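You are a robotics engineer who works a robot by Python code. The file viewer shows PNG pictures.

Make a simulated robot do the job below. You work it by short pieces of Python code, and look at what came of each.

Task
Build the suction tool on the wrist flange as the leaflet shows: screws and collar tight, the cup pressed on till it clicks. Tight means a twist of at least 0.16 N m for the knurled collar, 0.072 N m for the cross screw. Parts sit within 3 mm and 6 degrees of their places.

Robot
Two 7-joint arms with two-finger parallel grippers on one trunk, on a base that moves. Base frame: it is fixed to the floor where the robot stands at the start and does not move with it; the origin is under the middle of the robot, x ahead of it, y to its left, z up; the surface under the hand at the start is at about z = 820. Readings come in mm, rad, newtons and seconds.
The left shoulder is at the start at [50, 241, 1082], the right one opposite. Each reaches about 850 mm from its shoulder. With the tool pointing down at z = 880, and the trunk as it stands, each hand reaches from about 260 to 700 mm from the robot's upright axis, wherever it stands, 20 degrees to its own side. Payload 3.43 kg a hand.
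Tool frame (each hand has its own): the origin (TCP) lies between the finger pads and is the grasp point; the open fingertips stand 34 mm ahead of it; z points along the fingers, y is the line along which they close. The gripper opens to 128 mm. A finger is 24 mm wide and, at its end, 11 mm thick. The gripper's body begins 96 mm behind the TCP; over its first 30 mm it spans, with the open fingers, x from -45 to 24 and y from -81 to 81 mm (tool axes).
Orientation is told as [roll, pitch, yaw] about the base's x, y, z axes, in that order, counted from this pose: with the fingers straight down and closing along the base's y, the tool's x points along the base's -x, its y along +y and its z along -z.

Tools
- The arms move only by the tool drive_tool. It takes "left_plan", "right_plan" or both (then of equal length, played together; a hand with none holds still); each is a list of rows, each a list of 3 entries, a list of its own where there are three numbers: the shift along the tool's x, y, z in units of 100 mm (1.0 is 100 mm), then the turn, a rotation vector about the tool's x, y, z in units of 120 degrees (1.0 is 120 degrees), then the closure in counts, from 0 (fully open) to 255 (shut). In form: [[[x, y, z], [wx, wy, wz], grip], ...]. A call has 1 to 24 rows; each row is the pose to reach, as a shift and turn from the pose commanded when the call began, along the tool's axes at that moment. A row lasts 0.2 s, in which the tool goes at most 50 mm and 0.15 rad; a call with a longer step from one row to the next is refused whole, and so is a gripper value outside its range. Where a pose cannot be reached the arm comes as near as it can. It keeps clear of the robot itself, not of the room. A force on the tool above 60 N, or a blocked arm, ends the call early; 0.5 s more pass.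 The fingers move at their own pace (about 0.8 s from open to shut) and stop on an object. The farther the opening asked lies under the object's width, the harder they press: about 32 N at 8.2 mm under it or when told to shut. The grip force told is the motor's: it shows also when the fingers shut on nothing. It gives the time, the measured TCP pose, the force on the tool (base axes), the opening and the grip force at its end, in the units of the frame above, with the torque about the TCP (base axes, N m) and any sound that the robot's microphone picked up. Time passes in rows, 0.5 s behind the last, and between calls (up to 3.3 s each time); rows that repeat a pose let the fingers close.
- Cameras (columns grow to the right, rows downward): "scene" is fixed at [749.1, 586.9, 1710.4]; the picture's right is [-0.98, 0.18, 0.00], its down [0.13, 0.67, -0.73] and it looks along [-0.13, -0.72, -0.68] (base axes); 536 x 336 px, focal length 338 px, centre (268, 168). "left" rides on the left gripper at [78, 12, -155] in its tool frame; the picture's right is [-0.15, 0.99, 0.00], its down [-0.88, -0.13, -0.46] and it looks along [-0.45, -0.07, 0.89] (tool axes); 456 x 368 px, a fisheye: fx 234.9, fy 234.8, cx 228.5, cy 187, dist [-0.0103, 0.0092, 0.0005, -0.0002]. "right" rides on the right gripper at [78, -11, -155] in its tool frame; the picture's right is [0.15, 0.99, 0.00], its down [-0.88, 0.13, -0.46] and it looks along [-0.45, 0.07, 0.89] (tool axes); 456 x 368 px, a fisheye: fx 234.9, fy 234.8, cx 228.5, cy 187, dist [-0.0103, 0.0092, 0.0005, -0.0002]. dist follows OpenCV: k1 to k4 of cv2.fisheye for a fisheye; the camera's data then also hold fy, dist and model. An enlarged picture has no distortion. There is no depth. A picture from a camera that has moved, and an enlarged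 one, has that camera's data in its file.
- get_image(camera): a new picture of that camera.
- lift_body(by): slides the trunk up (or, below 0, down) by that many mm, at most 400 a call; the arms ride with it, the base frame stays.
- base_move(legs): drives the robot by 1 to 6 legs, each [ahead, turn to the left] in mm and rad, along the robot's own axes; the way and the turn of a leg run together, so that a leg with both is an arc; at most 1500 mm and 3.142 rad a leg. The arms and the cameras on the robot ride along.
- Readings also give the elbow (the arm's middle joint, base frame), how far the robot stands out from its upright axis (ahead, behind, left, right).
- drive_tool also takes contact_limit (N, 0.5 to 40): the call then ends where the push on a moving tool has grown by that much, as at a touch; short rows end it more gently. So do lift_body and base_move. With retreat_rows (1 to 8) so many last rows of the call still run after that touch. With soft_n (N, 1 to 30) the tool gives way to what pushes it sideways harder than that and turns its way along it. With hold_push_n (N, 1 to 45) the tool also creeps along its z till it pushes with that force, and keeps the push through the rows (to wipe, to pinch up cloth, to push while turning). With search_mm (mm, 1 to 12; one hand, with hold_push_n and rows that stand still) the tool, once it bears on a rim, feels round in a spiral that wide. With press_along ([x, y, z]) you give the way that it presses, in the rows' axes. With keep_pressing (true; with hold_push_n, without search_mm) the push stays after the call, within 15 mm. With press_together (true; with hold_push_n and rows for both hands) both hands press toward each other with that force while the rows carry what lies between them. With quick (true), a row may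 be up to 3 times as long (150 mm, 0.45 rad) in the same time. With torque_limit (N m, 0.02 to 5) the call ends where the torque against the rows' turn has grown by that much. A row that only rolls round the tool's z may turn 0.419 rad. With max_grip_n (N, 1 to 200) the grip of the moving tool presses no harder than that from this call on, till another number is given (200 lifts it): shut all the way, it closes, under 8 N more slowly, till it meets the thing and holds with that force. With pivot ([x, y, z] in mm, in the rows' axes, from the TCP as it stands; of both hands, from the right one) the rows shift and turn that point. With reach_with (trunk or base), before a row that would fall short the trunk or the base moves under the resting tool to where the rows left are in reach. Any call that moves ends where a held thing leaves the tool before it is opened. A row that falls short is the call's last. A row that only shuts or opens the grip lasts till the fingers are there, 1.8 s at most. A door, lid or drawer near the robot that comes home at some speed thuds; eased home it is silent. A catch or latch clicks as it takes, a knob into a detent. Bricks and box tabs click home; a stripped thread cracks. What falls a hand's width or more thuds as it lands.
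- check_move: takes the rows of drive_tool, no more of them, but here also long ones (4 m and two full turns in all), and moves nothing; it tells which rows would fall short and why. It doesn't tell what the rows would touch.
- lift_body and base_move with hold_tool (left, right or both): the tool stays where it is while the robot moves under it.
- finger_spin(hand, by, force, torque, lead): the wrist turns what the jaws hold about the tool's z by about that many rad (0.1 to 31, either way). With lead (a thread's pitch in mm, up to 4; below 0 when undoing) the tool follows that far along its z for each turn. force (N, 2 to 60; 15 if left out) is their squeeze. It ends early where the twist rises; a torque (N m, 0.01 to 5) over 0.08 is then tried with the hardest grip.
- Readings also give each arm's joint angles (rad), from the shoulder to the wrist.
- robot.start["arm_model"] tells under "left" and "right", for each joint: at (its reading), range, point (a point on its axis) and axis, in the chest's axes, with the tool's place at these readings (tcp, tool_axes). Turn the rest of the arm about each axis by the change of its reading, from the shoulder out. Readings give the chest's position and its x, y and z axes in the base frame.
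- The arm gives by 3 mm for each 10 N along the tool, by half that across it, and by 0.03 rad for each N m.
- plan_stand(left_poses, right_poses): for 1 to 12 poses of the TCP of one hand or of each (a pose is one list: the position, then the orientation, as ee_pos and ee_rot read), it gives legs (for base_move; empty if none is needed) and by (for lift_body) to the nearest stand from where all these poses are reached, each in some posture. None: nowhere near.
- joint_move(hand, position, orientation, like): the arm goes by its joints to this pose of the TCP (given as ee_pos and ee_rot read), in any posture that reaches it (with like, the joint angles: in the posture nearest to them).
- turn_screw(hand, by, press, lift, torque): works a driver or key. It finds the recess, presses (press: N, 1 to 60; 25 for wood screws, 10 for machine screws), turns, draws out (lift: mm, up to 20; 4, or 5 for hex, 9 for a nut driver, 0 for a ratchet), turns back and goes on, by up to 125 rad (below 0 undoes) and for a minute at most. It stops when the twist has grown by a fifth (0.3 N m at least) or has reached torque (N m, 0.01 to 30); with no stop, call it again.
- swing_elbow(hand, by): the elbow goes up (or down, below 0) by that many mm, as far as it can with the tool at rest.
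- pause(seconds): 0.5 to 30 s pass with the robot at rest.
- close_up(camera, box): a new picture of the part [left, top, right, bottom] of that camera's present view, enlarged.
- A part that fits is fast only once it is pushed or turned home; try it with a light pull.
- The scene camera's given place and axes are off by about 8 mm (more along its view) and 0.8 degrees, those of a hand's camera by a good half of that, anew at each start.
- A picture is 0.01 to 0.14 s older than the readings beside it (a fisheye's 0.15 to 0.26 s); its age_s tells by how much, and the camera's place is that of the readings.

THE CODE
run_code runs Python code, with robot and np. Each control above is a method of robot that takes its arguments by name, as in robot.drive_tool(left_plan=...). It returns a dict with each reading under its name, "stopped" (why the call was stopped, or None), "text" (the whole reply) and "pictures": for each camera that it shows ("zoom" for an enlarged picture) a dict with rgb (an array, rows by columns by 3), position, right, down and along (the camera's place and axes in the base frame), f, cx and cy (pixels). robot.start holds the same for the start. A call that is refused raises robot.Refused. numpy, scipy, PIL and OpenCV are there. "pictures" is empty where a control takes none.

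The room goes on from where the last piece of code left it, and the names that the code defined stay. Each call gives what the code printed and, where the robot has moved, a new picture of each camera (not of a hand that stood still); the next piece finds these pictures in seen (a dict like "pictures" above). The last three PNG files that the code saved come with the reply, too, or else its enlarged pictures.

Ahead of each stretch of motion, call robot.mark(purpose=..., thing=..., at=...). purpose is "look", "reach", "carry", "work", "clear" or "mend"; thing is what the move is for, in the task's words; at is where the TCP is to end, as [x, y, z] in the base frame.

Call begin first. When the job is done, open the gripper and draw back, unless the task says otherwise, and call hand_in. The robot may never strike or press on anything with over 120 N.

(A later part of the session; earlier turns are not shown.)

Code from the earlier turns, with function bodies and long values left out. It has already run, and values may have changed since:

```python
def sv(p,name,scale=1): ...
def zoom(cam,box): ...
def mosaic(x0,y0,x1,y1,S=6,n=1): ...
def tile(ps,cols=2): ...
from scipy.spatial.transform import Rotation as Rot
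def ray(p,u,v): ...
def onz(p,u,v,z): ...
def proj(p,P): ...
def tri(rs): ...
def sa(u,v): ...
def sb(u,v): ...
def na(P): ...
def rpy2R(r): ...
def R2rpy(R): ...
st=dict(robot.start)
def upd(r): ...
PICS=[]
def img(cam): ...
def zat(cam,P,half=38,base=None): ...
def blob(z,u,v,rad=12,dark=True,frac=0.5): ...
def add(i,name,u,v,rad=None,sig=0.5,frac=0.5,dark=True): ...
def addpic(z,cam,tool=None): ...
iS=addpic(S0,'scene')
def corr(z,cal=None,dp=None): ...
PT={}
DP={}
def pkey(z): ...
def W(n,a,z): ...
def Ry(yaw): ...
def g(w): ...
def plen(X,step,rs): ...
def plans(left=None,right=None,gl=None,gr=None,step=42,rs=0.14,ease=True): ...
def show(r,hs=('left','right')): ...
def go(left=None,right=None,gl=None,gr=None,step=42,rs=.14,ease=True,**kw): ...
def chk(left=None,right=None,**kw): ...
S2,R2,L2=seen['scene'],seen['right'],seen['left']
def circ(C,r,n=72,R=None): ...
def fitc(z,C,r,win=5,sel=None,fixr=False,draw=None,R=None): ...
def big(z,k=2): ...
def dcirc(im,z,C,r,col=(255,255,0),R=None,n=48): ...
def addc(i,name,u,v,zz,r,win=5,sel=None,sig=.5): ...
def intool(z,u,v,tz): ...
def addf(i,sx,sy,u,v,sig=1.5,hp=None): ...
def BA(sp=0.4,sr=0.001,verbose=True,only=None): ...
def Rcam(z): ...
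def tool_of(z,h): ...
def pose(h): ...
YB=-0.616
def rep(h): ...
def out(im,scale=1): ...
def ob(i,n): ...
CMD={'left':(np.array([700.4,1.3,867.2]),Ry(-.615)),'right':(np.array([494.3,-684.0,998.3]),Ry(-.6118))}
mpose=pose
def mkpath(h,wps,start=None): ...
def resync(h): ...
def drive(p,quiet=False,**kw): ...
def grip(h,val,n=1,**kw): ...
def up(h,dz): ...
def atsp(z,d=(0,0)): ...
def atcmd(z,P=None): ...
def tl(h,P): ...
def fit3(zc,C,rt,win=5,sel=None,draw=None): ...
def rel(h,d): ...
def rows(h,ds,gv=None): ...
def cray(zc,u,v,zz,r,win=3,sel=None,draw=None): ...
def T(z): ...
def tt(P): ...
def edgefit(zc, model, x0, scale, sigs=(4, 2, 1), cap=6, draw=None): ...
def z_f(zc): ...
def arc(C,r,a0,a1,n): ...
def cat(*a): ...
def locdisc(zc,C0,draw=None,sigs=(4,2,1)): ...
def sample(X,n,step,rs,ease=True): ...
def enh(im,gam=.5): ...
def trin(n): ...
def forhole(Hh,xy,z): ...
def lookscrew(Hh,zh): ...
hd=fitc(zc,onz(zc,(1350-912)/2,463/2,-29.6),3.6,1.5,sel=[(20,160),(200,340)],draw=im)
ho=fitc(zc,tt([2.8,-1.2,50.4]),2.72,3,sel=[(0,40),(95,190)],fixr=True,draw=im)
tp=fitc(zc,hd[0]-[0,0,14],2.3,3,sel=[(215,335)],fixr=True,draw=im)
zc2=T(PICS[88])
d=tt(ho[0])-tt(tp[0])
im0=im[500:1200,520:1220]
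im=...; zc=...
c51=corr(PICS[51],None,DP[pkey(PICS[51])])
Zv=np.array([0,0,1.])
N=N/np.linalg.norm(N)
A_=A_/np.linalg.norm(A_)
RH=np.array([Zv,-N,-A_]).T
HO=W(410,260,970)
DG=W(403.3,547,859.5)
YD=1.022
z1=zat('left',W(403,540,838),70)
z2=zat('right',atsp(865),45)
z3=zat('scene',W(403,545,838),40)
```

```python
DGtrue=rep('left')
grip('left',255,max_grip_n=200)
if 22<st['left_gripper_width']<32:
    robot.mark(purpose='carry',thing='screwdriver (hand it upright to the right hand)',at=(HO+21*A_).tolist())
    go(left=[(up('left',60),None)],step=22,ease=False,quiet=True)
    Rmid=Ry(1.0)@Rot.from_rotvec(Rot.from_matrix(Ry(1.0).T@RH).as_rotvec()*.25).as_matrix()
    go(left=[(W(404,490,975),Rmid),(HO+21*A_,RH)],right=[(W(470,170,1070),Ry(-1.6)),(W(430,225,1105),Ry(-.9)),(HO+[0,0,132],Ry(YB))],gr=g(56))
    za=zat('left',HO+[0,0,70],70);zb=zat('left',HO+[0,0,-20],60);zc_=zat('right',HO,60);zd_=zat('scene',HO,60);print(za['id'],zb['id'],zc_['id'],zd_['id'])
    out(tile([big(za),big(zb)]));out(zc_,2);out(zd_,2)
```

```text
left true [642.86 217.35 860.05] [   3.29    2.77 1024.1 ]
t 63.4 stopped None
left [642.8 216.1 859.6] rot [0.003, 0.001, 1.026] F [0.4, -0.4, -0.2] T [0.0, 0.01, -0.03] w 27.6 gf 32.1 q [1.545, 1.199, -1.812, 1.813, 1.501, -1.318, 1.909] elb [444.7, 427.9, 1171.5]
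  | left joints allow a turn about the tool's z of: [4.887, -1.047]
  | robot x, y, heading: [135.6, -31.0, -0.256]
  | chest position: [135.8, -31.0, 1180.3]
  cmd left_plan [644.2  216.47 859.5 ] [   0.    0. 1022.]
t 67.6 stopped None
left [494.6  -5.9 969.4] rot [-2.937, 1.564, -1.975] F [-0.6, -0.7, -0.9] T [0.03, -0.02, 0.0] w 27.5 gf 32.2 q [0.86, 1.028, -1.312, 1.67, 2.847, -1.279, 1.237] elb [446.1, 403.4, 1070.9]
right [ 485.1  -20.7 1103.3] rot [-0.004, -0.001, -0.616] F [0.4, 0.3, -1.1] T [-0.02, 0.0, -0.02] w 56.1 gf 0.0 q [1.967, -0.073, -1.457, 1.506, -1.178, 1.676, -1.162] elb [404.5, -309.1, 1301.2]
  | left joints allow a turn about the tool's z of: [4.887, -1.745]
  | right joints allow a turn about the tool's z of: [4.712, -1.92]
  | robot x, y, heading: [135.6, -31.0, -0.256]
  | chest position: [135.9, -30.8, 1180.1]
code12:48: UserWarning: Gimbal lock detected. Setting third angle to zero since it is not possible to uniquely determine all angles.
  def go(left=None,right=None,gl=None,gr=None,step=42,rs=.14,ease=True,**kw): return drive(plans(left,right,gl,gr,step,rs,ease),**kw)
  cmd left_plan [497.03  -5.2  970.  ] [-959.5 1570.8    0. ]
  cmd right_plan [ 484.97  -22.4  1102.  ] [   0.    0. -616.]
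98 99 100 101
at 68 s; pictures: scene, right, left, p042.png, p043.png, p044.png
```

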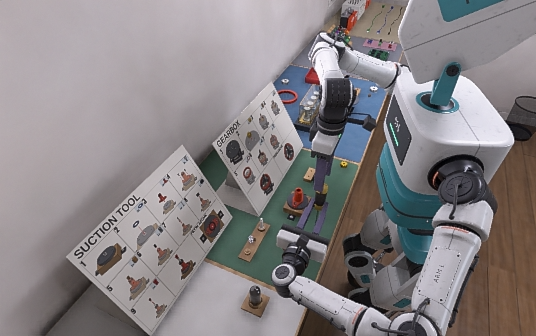

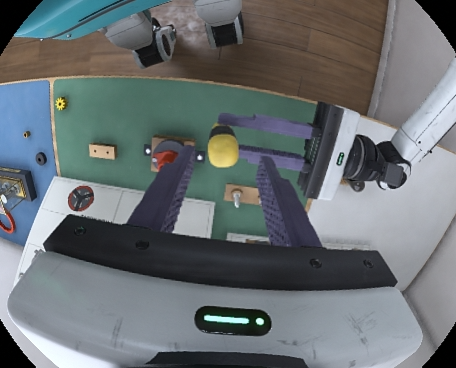

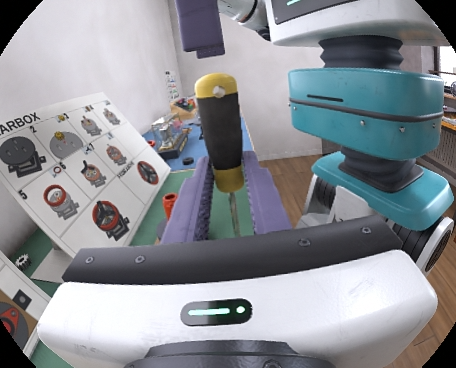

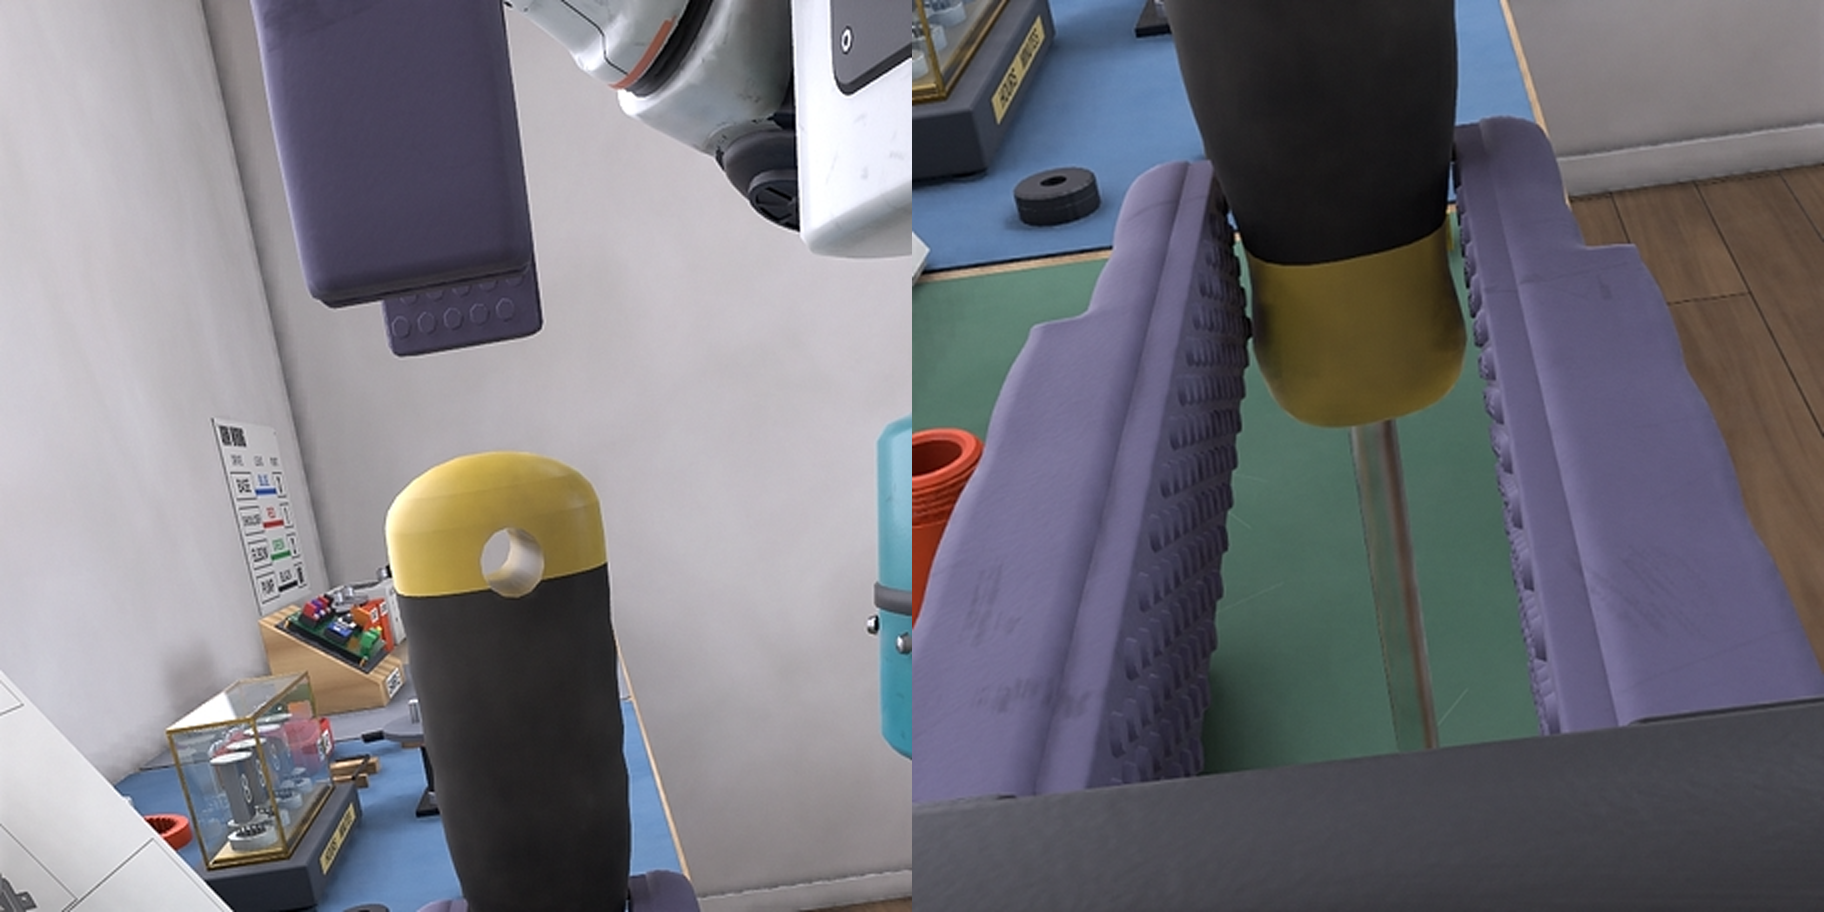

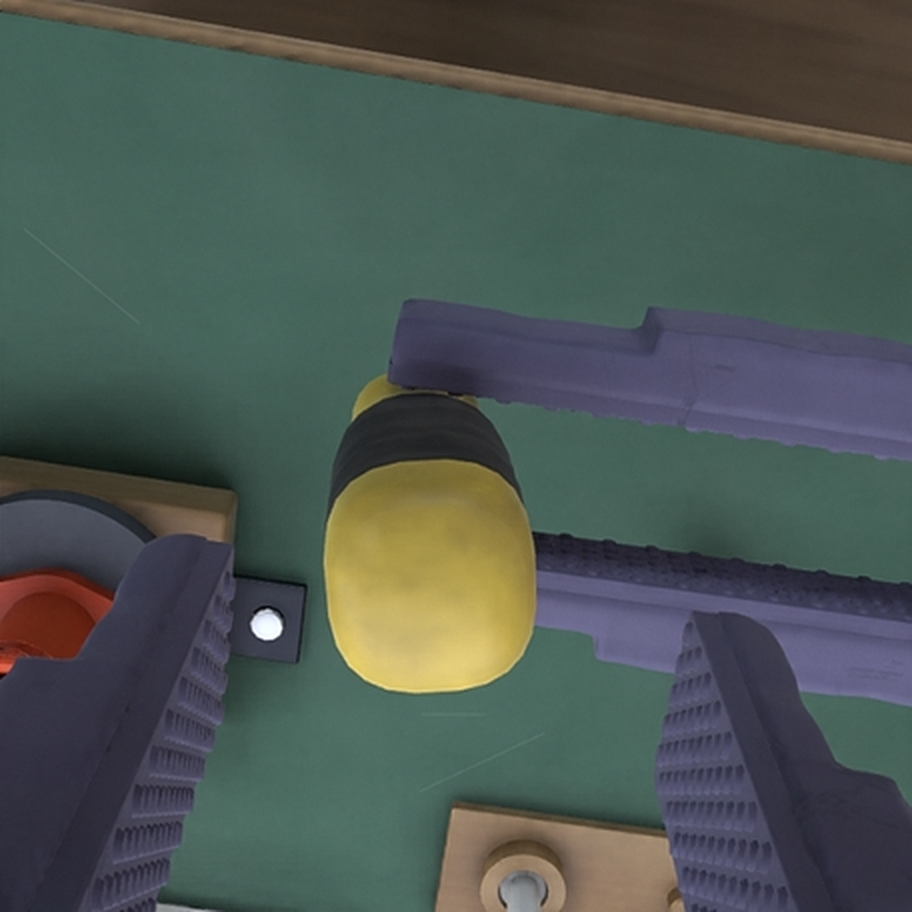

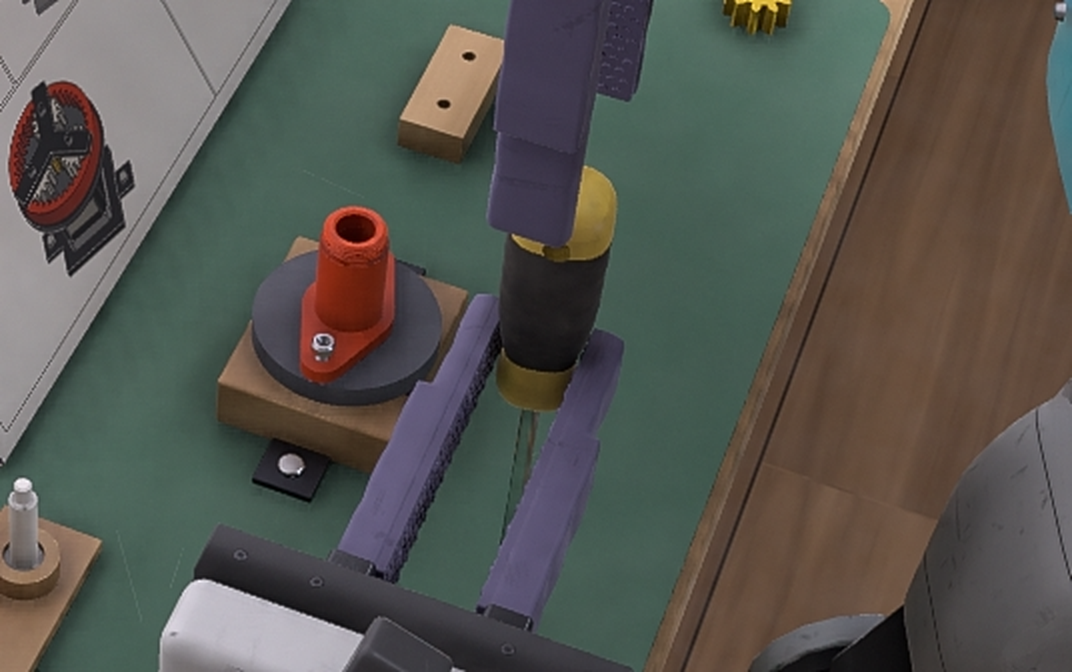

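```python
import warnings;warnings.filterwarnings('ignore')
za,zb,zr=T(PICS[98]),T(PICS[99]),T(PICS[100])
def mid(zc,l,r_,tz,off=0):
    a,b=tt(onz(zc,(l[0]-off)/2,l[1]/2,-tz)),tt(onz(zc,(r_[0]-off)/2,r_[1]/2,-tz));return (a+b)/2,np.linalg.norm(a-b)
print('left frame: handle',mid(za,(398,595),(608,563),22),mid(za,(428,770),(626,745),22))
print('band',mid(zb,(1251,258),(1448,225),22,912),'bulb',mid(zb,(1257,350),(1465,345),22,912))
print('shaft',mid(zb,(1350,428),(1395,421),22,912),mid(zb,(1398,752),(1439,747),23,912))
print('right fingers',mid(za,(311,290),(527,262),-11),mid(za,(391,350),(543,327),50))
print('right frame: top',mid(zr,(325,555),(537,580),57),'handle low',mid(zr,(337,455),(510,468),100),'bulb',mid(zr,(352,410),(480,415),141))
print('left fingertips',tt(onz(zr,390/2,384/2,-120)))
print('top corners', [tt(onz(zr,u/2,v/2,-55)) for u,v in((380,688),(420,693),(460,690),(390,463),(430,460),(470,463))])
```

```text
left frame: handle (array([66.13,  1.15, 22.  ]), np.float64(32.78411818833506)) (array([38.66,  0.58, 22.  ]), np.float64(32.97150172860795))
band (array([ 3.55,  0.78, 22.  ]), np.float64(23.87631487643909)) bulb (array([-10.51,   0.22,  22.  ]), np.float64(25.60038784860572))
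shaft (array([-21.35,   0.15,  22.  ]), np.float64(5.74486252577188)) (array([-74.01,  -0.61,  23.  ]), np.float64(5.8023098988739505))
right fingers (array([101.27,  -1.35, -11.  ]), np.float64(24.961921405297797)) (array([100.88,  -0.03,  50.  ]), np.float64(25.04020592266014))
right frame: top (array([ 4.82, -3.68, 57.  ]), np.float64(30.132427621264675)) handle low (array([  8.25,  -6.32, 100.  ]), np.float64(28.39858429440357)) bulb (array([  6.34,  -8.51, 141.  ]), np.float64(23.921830586734913))
left fingertips [ 15.44 -13.69 120.  ]
top corners [array([-13.65,  -8.55,  55.  ]), array([-13.55,  -2.7 ,  55.  ]), array([-12.21,   2.98,  55.  ]), array([ 19.26, -11.35,  55.  ]), array([20.48, -6.04, 55.  ]), array([20.89, -0.62, 55.  ])]
at 68 s; pictures: none, as the robot has not moved
```

```python
pl_,Rl=mpose('left');pr_,Rr=mpose('right');ax=Rr.T@Rl@np.array([-1,-.012,.057]);print(ax)
ax=np.array([ax[0],-.057,1]);ax/=np.linalg.norm(ax);rv=np.cross([0,0,1],ax)
Rg=CMD['right'][1]@Rot.from_rotvec(rv).as_matrix()@Rot.from_rotvec([0,0,-.1]).as_matrix()
Pg=rel('right',[1.8,-5.0,79])
robot.mark(purpose='reach',thing='screwdriver (take it from behind)',at=Pg.tolist())
go(right=[(Pg-Rg[:,2]*55,Rg),(Pg,Rg)],step=25)
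za_=zat('left',HO+[0,0,50],75);zc_=zat('right',HO,60);print(za_['id'],zc_['id']);out(tile([big(za_),big(zc_)]))
```

```text
[-0.01 -0.06  1.  ]
t 69.1 stopped None
right [ 481.3  -24.  1023.6] rot [-0.054, -0.006, -0.516] F [0.5, -0.4, -0.6] T [0.01, 0.02, -0.02] w 56.1 gf 0.0 q [1.841, -0.093, -1.574, 1.583, -1.286, 1.593, -1.215] elb [419.8, -304.7, 1263.3]
  | right joints allow a turn about the tool's z of: [4.189, -1.745]
  | robot x, y, heading: [135.6, -31.0, -0.256]
  | chest position: [135.8, -30.9, 1180.1]
  cmd right_plan [ 480.61  -25.44 1023.  ] [ -57.87   -6.77 -515.8 ]
102 103
at 69 s; pictures: scene, right, left, p045.png
```

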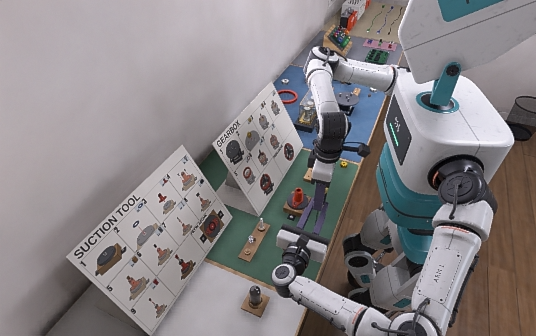

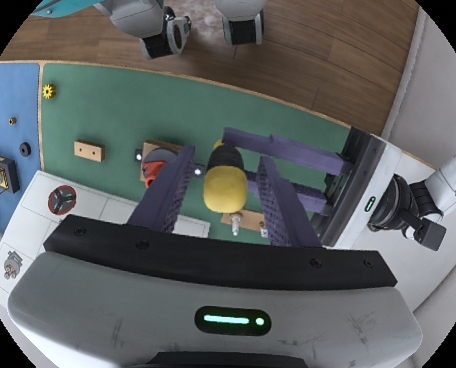

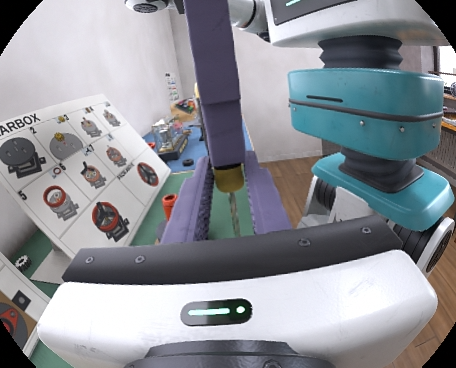

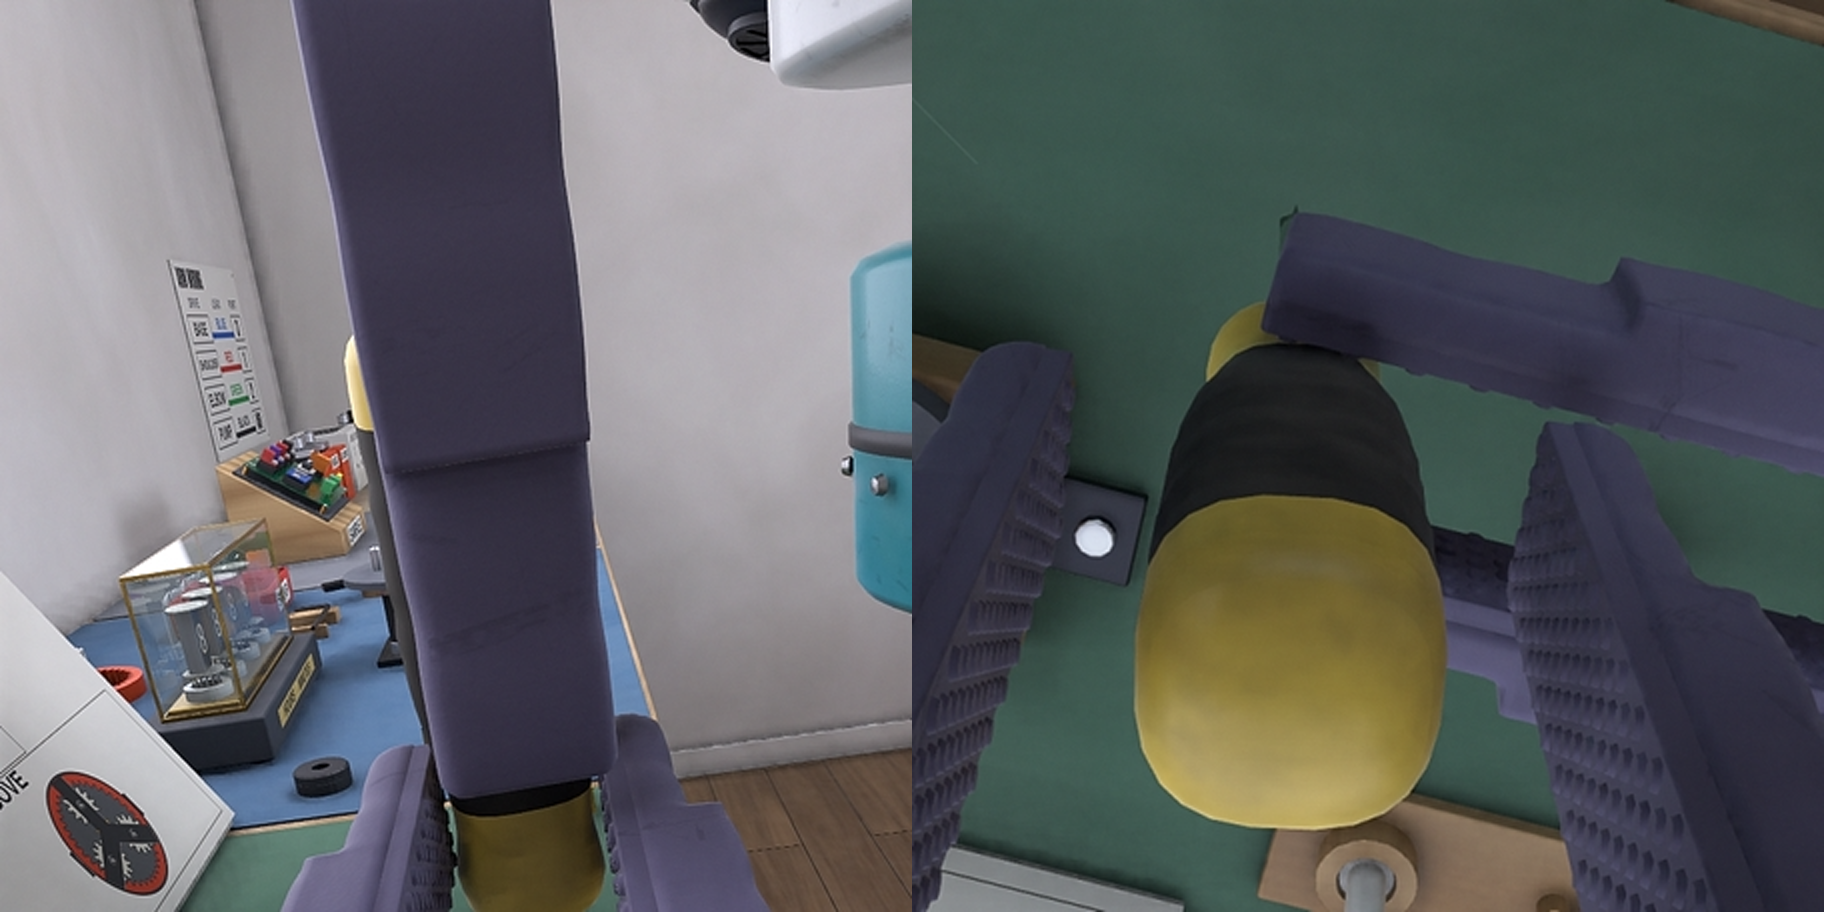

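```python
zr=T(PICS[103]);za=T(PICS[102])
print('top',mid(zr,(1135,670),(1446,690),-21,912),'mid',mid(zr,(1165,480),(1420,500),12,912),'bulb',mid(zr,(1207,365),(1380,380),62,912))
print('far/near edge',tt(onz(zr,(1280-912)/2,829/2,24)),tt(onz(zr,(1295-912)/2,495/2,12)))
print('tip',tt(onz(zr,(1296-912)/2,207/2,-173)))
print('near finger in left frame',mid(za,(385,470),(588,440),-18),mid(za,(443,780),(613,760),-14))
```

```text
top (array([  0.84,  -0.19, -21.  ]), np.float64(30.04317238341754)) mid (array([ 6.97, -1.31, 12.  ]), np.float64(28.708114807820866)) bulb (array([ 4.16, -1.4 , 62.  ]), np.float64(24.242807086988677))
far/near edge [-14.33   0.96 -24.  ] [ 16.22  -2.16 -12.  ]
tip [  1.8  -1.9 173. ]
near finger in left frame (array([ 63.81,   4.77, -18.  ]), np.float64(24.463378668246904)) (array([ 22.21,   3.85, -14.  ]), np.float64(23.65777556210265))
at 69 s; pictures: none, as the robot has not moved
```

```python
HR=CMD['right'];HL=CMD['left'];HRt=mpose('right');HLt=mpose('left')
grip('right',255,max_grip_n=200)
if 25<st['right_gripper_width']<36:
    grip('left',0)
    SH2=PT['h2']+[0,0,13.7];SH1=PT['h1']+[0,0,13.9]
    robot.mark(purpose='carry',thing='screwdriver to the first cross screw',at=(SH2+[0,0,180]).tolist())
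    go(right=[(CMD['right'][0]-34*A_+[0,0,12],None),(W(480,205,1062),Ry(YB)),(SH2+[0,0,189],None)],step=25)
    z1=zat('right',atsp(875),35);z2=zat('left',SH2+[0,0,15],30);z3=zat('scene',SH2+[0,0,15],22);print(z1['id'],z2['id'],z3['id'])
    out(tile([big(z1),big(z2)]));out(z3,2)
```

```text
t 70.1 stopped None
right [ 480.2  -24.6 1024.8] rot [-0.054, -0.006, -0.516] F [-0.7, -0.3, 0.5] T [0.03, -0.01, -0.03] w 28.8 gf 32.0 q [1.845, -0.093, -1.573, 1.581, -1.285, 1.597, -1.215] elb [419.8, -304.7, 1263.3]
  | right joints allow a turn about the tool's z of: [4.189, -1.745]
  | robot x, y, heading: [135.6, -31.0, -0.256]
  | chest position: [135.9, -30.9, 1180.1]
  cmd right_plan [ 480.61  -25.44 1023.  ] [ -57.87   -6.77 -515.8 ]
t 71.9 stopped None
left [494.9  -5.8 971.1] rot [-2.636, 1.568, -1.676] F [-0.5, 0.3, 0.3] T [0.01, -0.04, -0.02] w 128.0 gf 0.0 q [0.864, 1.03, -1.312, 1.67, 2.847, -1.279, 1.239] elb [443.0, 402.8, 1072.9]
  | left joints allow a turn about the tool's z of: [4.887, -1.745]
  | robot x, y, heading: [135.6, -31.0, -0.256]
  | chest position: [135.9, -30.9, 1180.1]
  cmd left_plan [497.03  -5.2  970.  ] [-959.5 1570.8    0. ]
t 73.8 stopped None
right [ 520.  -131.9 1057.9] rot [0.002, -0.002, -0.618] F [-0.4, -0.5, -0.8] T [-0.02, 0.02, -0.01] w 28.8 gf 32.3 q [1.866, 0.236, -1.546, 1.677, -1.279, 1.627, -1.332] elb [391.7, -404.6, 1269.3]
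  | right joints allow a turn about the tool's z of: [5.061, -1.571]
  | robot x, y, heading: [135.6, -31.0, -0.256]
  | chest position: [135.8, -30.9, 1180.2]
  cmd right_plan [ 519.25 -132.   1057.42] [   0.    0. -616.]
104 105 106
at 74 s; pictures: scene, right, left, p046.png, p047.png
```

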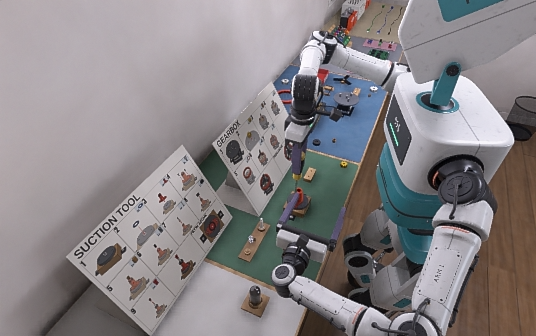

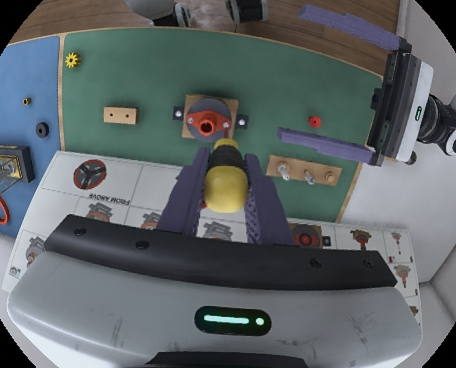

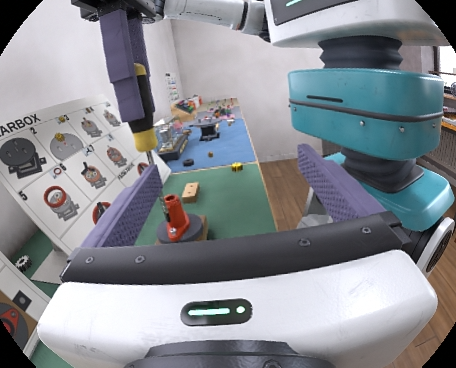

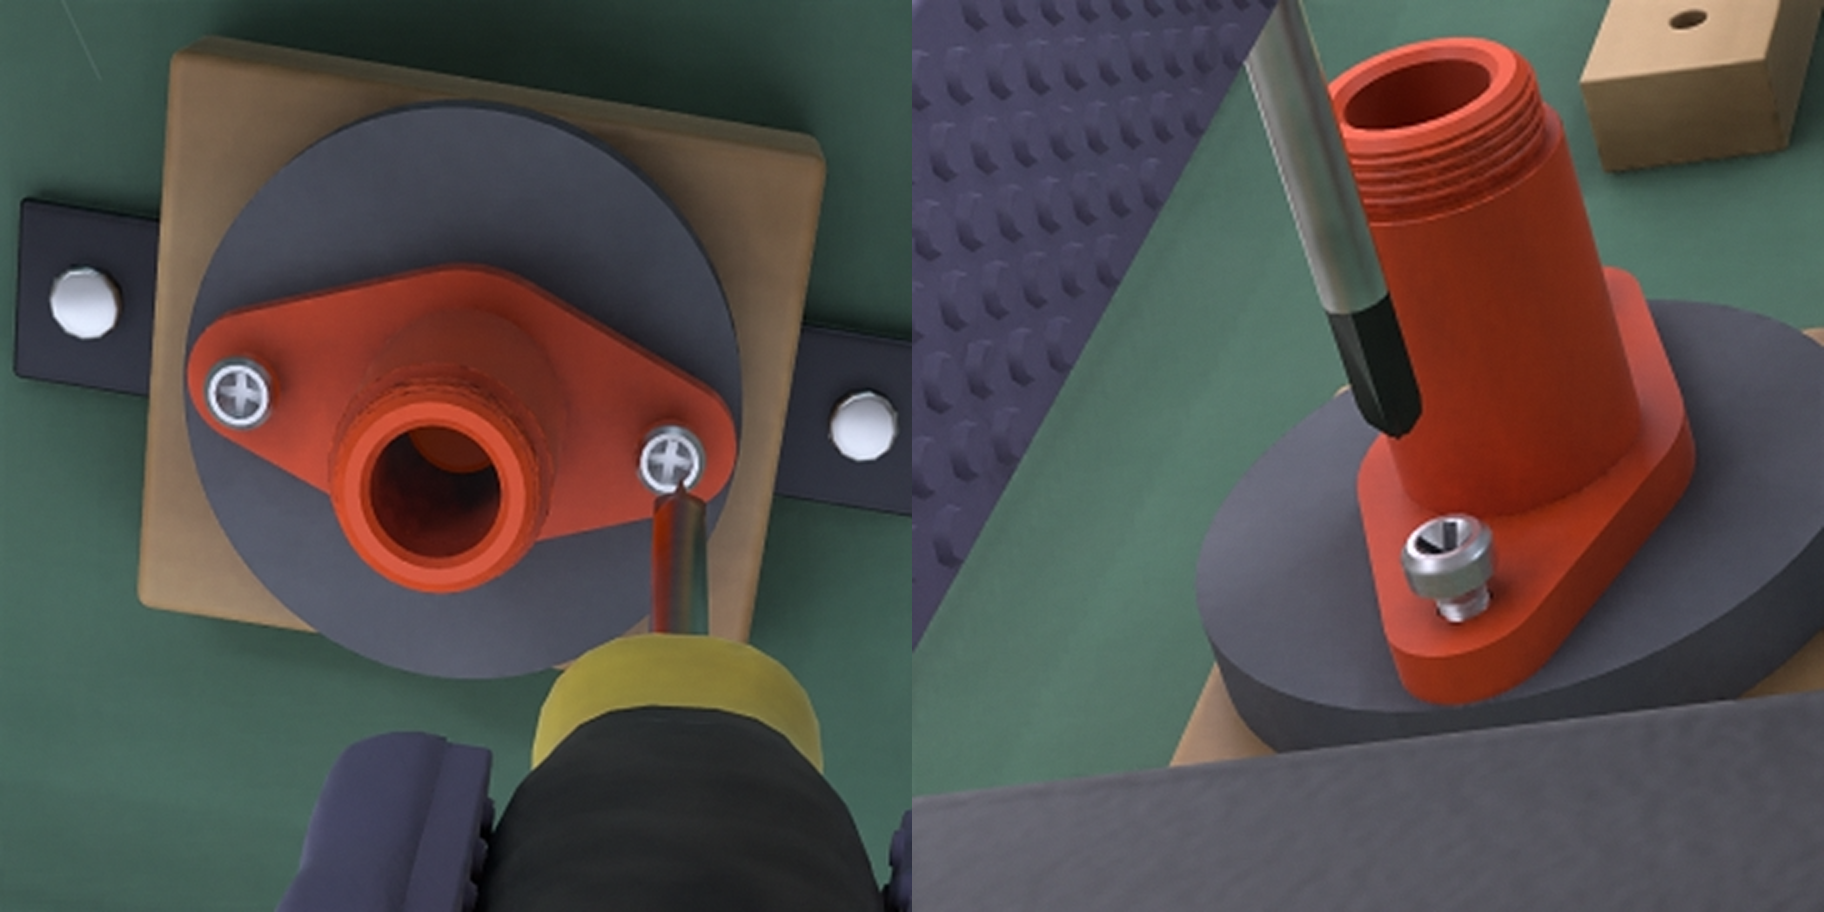

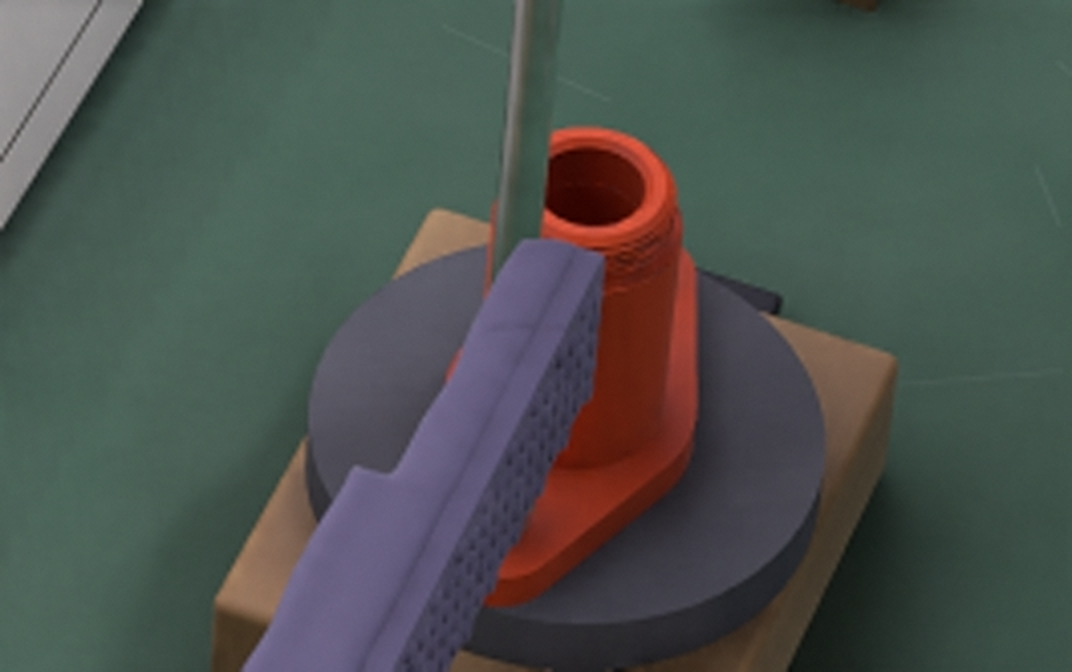

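```python
def anch(z,draw=None,uv=None):
    zc=corr(z);C0=PT['disc'] if uv is None else onz(zc,*uv,PT['disc'][2])
    D,s=locdisc(zc,C0,draw,(6,3,1.5,1));zc['position']=zc['position']+PT['disc']-D;print(z['cam'],'shift',PT['disc']-D,s);return zc
i1=big(PICS[104]);i2=big(PICS[105]);cr=anch(PICS[104],i1);cl=anch(PICS[105],i2)
s2=tri([cray(cr,335.5,231,868,2.87,1.5),ray(cl,(1445-912)/2,537/2)]);print('head2',s2,na(s2[0]))
s1=onz(cr,119.5,197.5,s2[0][2]);print('head1',s1,na(s1))
print('tube',tri([cray(cr,218,246,903,8.3,2),ray(cl,(1418-912)/2,93/2)]))
def tipfit(cl,uvl,cr,uvr):
    o,d=ray(cl,*uvl);o2,d2=ray(cr,*uvr);nrm=np.cross(d2,Zv);return o+d*((o2-o)@nrm)/(d@nrm)
tp=tipfit(cl,((1399-912)/2,437/2),cr,(340,250));print('tip',tp,na(tp),proj(cr,tp))
pr_,Rr=PICS[104]['tool'];pr_=pr_+cr['position']-corr(PICS[104])['position'];print('tip in tool',Rr.T@(tp-pr_))
dcirc(i1,cr,tp+[0,0,13],3);dcirc(i2,cl,tp+[0,0,13],3)
out(tile([i1,i2]))
```

```text
right shift [0.12 2.86 3.  ] 3.548194464478157
left shift [-1.06 -1.23  0.57] 1.5557129031601384
head2 (array([ 519.23, -131.3 ,  869.05]), array([0.17, 0.17])) [500.55 190.48 869.05]
head1 [ 487.35 -175.54  869.05] [499.84 135.96 869.05]
tube (array([ 503.39, -153.14,  904.23]), array([0.12, 0.12]))
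tip [ 520.84 -130.65  882.27] [501.5  191.94 882.27] [340.02 249.12]
tip in tool [ -1.23  -0.79 177.86]
at 74 s; pictures: p048.png
```

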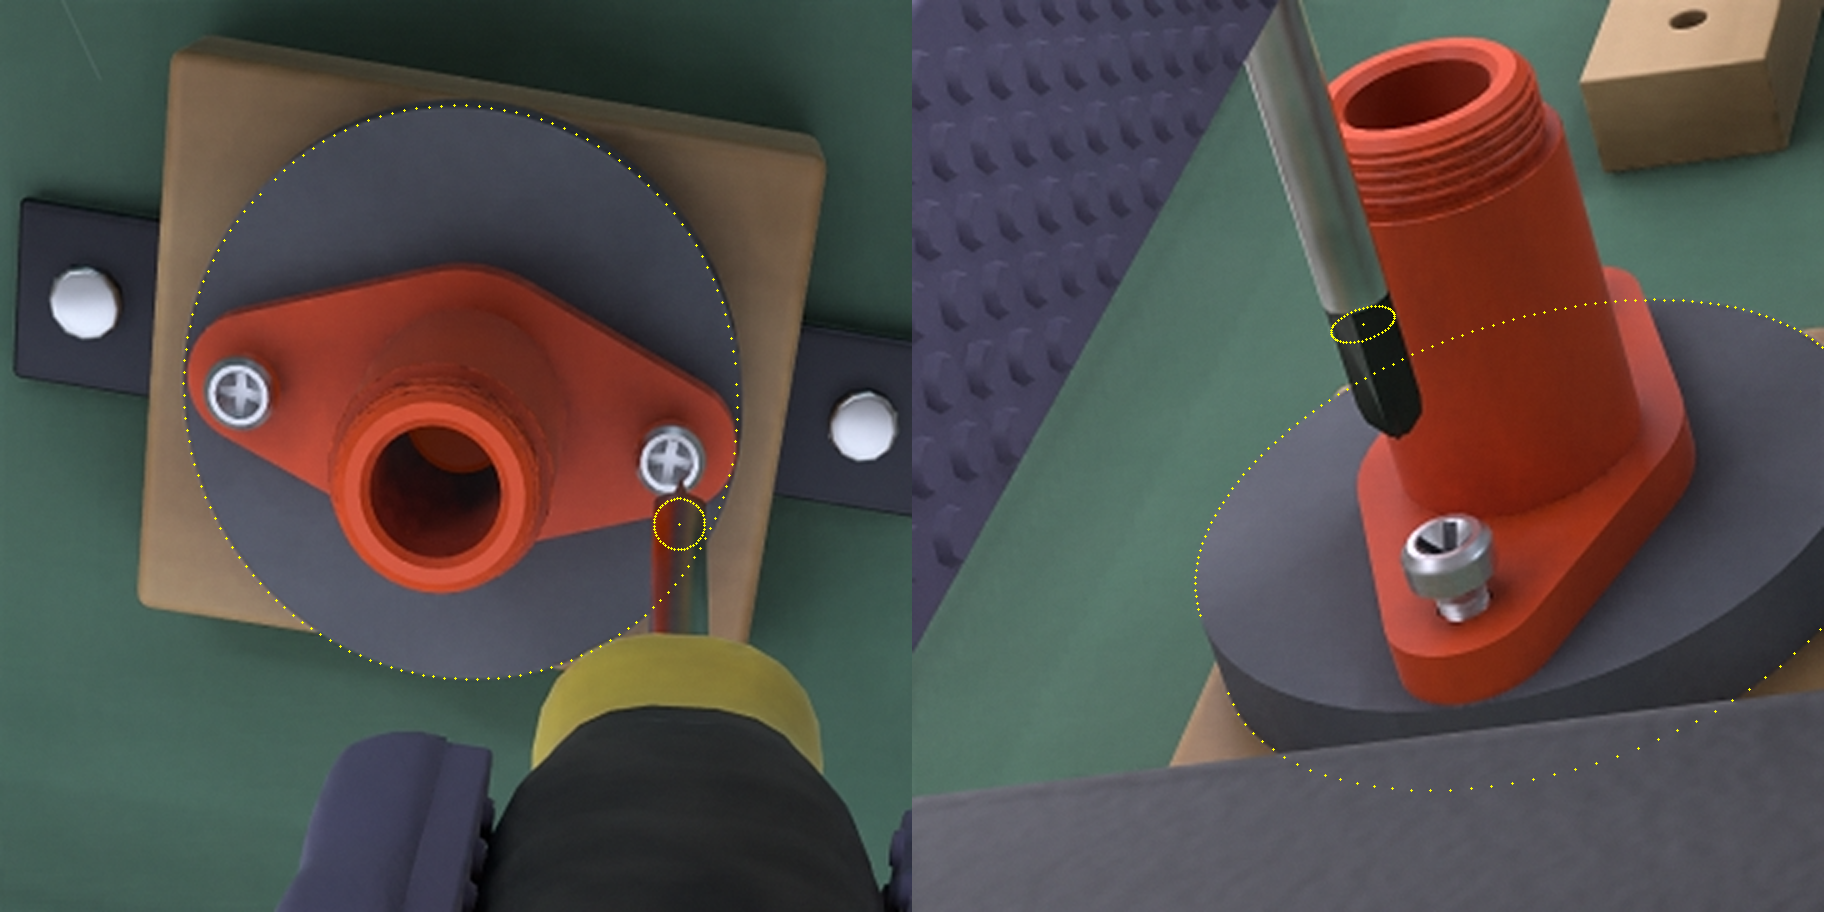

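```python
SH2,SH1=s2[0],s1
go(right=[(CMD['right'][0]+(SH2+[0,0,5]-tp),None)],step=5,quiet=True)
PS2=CMD['right'][0].copy()
z1=zat('right',atsp(875),35);z2=zat('left',SH2+[0,0,15],30)
robot.mark(purpose='work',thing='first cross screw',at=(PS2-[0,0,11]).tolist())
r=upd(robot.turn_screw(hand='right',by=45,press=10,lift=4,torque=0.15));show(r,['right']);resync('right')
z3=zat('right',atsp(875),35);z4=zat('left',SH2+[0,0,15],30)
out(tile([z1,z2,z3,z4]),1.6)
```

```text
t 129.6 stopped None
right [ 519.1 -131.1 1039.8] rot [-0.001, 0.006, 1.661] F [-0.2, 0.3, 4.7] T [-0.04, 0.02, 0.0] w 28.7 gf 31.9 q [1.969, 0.227, -1.712, 1.698, -1.196, 1.484, 2.646] elb [381.5, -401.3, 1297.5]
  | robot x, y, heading: [135.6, -31.0, -0.256]
  | chest position: [135.6, -29.7, 1178.9]
  | turned: 8.412
at 130 s; pictures: scene, right, left, p049.png
```

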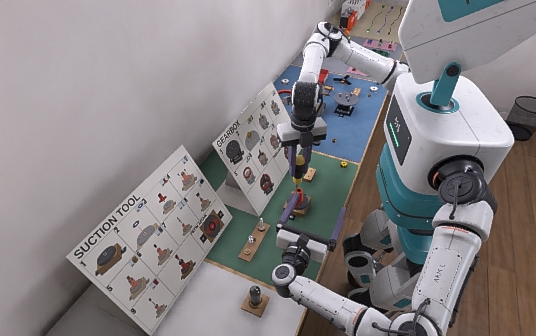

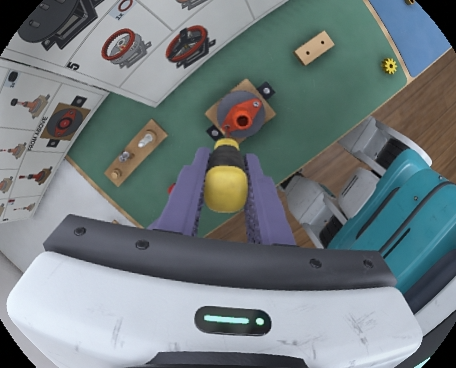

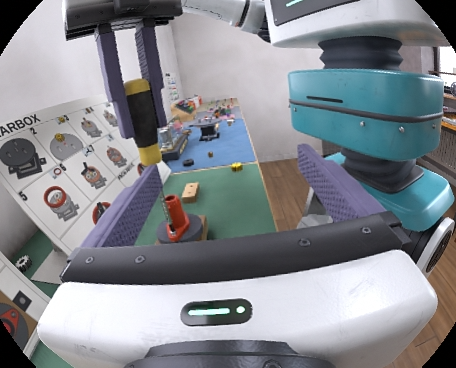

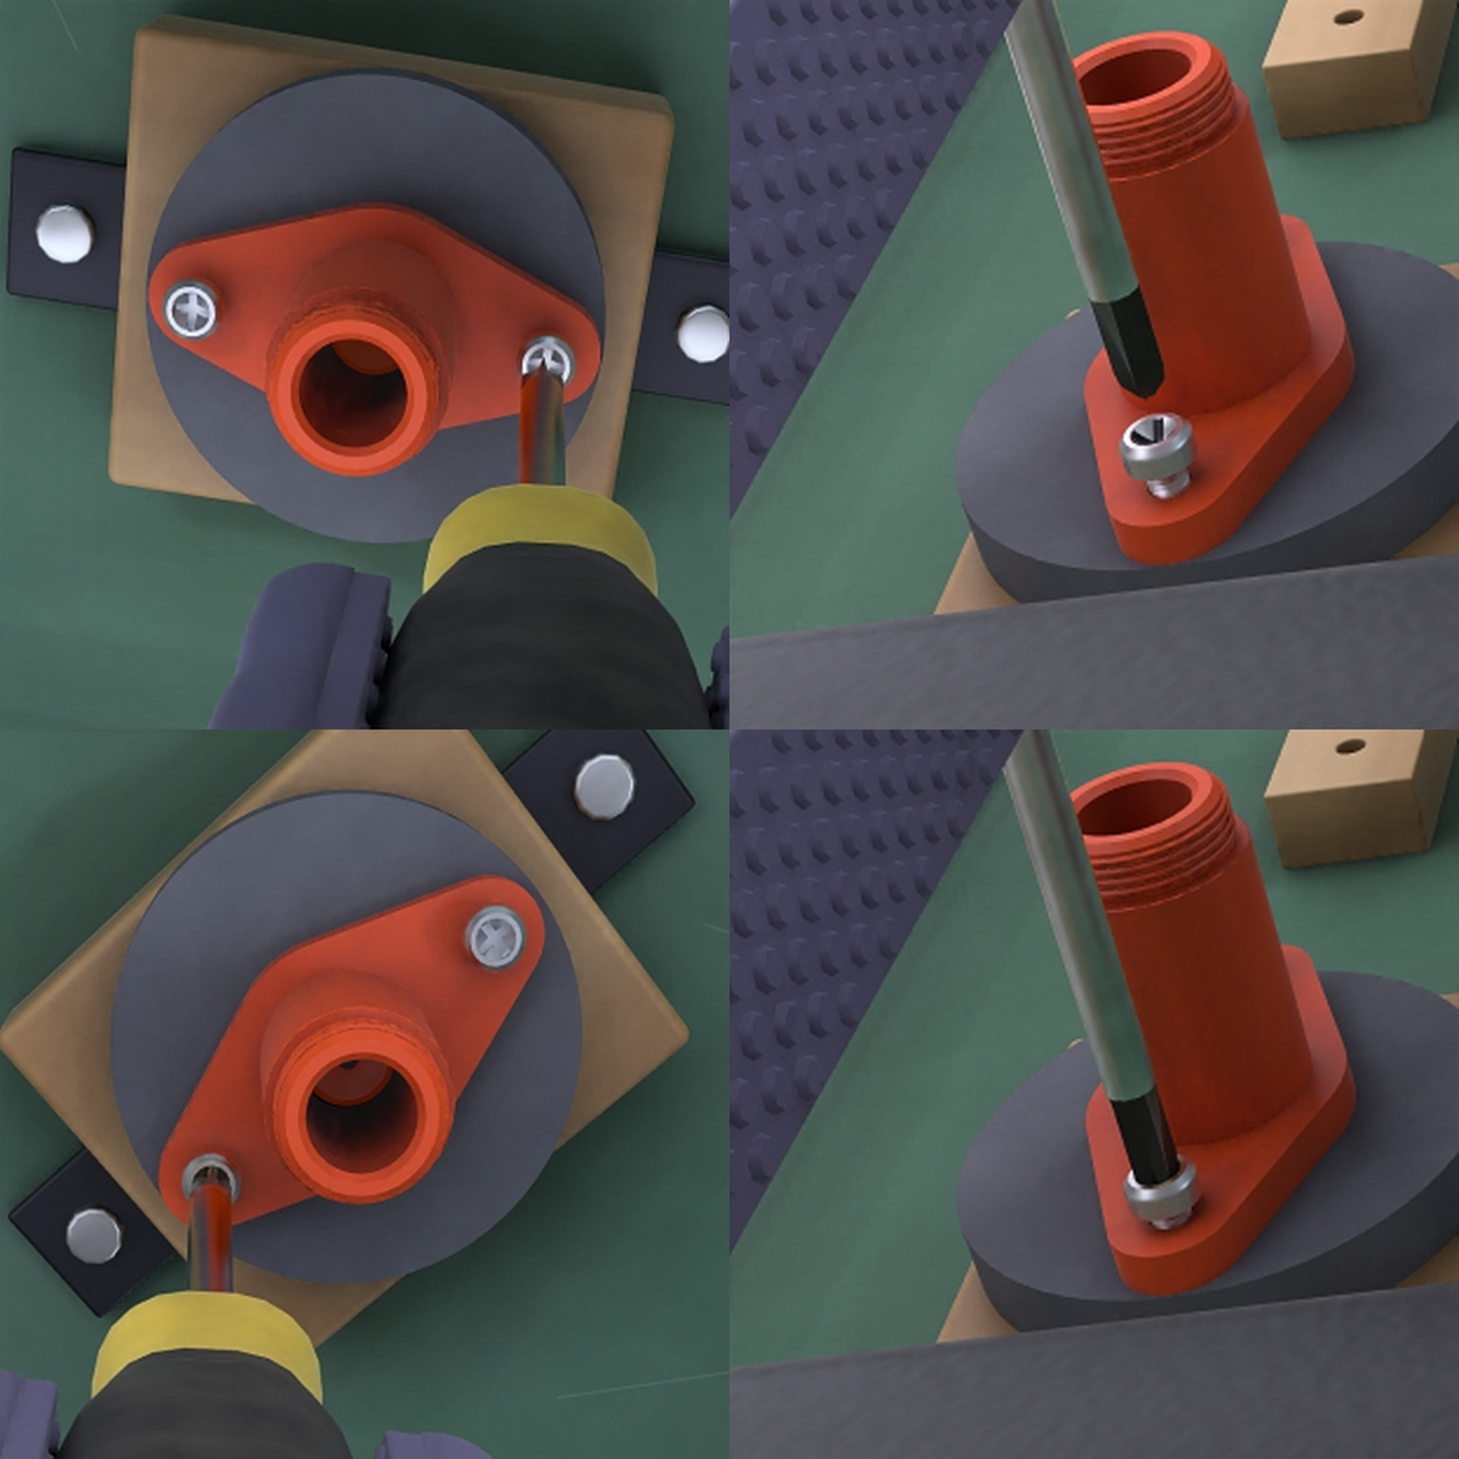

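```python
r=upd(robot.turn_screw(hand='right',by=45,press=10,lift=4,torque=0.15));show(r,['right']);resync('right')
z5=zat('right',atsp(875),35);z6=zat('left',SH2+[0,0,15],30)
out(tile([z5,z6]),2)
```

```text
t 177.0 stopped None
right [ 518.7 -133.6 1042.7] rot [0.005, -0.004, 1.933] F [-0.4, 0.2, -0.7] T [0.01, 0.02, 0.0] w 28.7 gf 32.1 q [1.93, 0.237, -1.663, 1.689, -1.22, 1.527, 2.375] elb [386.4, -401.1, 1286.1]
  | robot x, y, heading: [135.6, -31.0, -0.256]
  | chest position: [136.0, -29.8, 1179.0]
  | turned: 19.042
at 177 s; pictures: scene, right, left, p050.png
```

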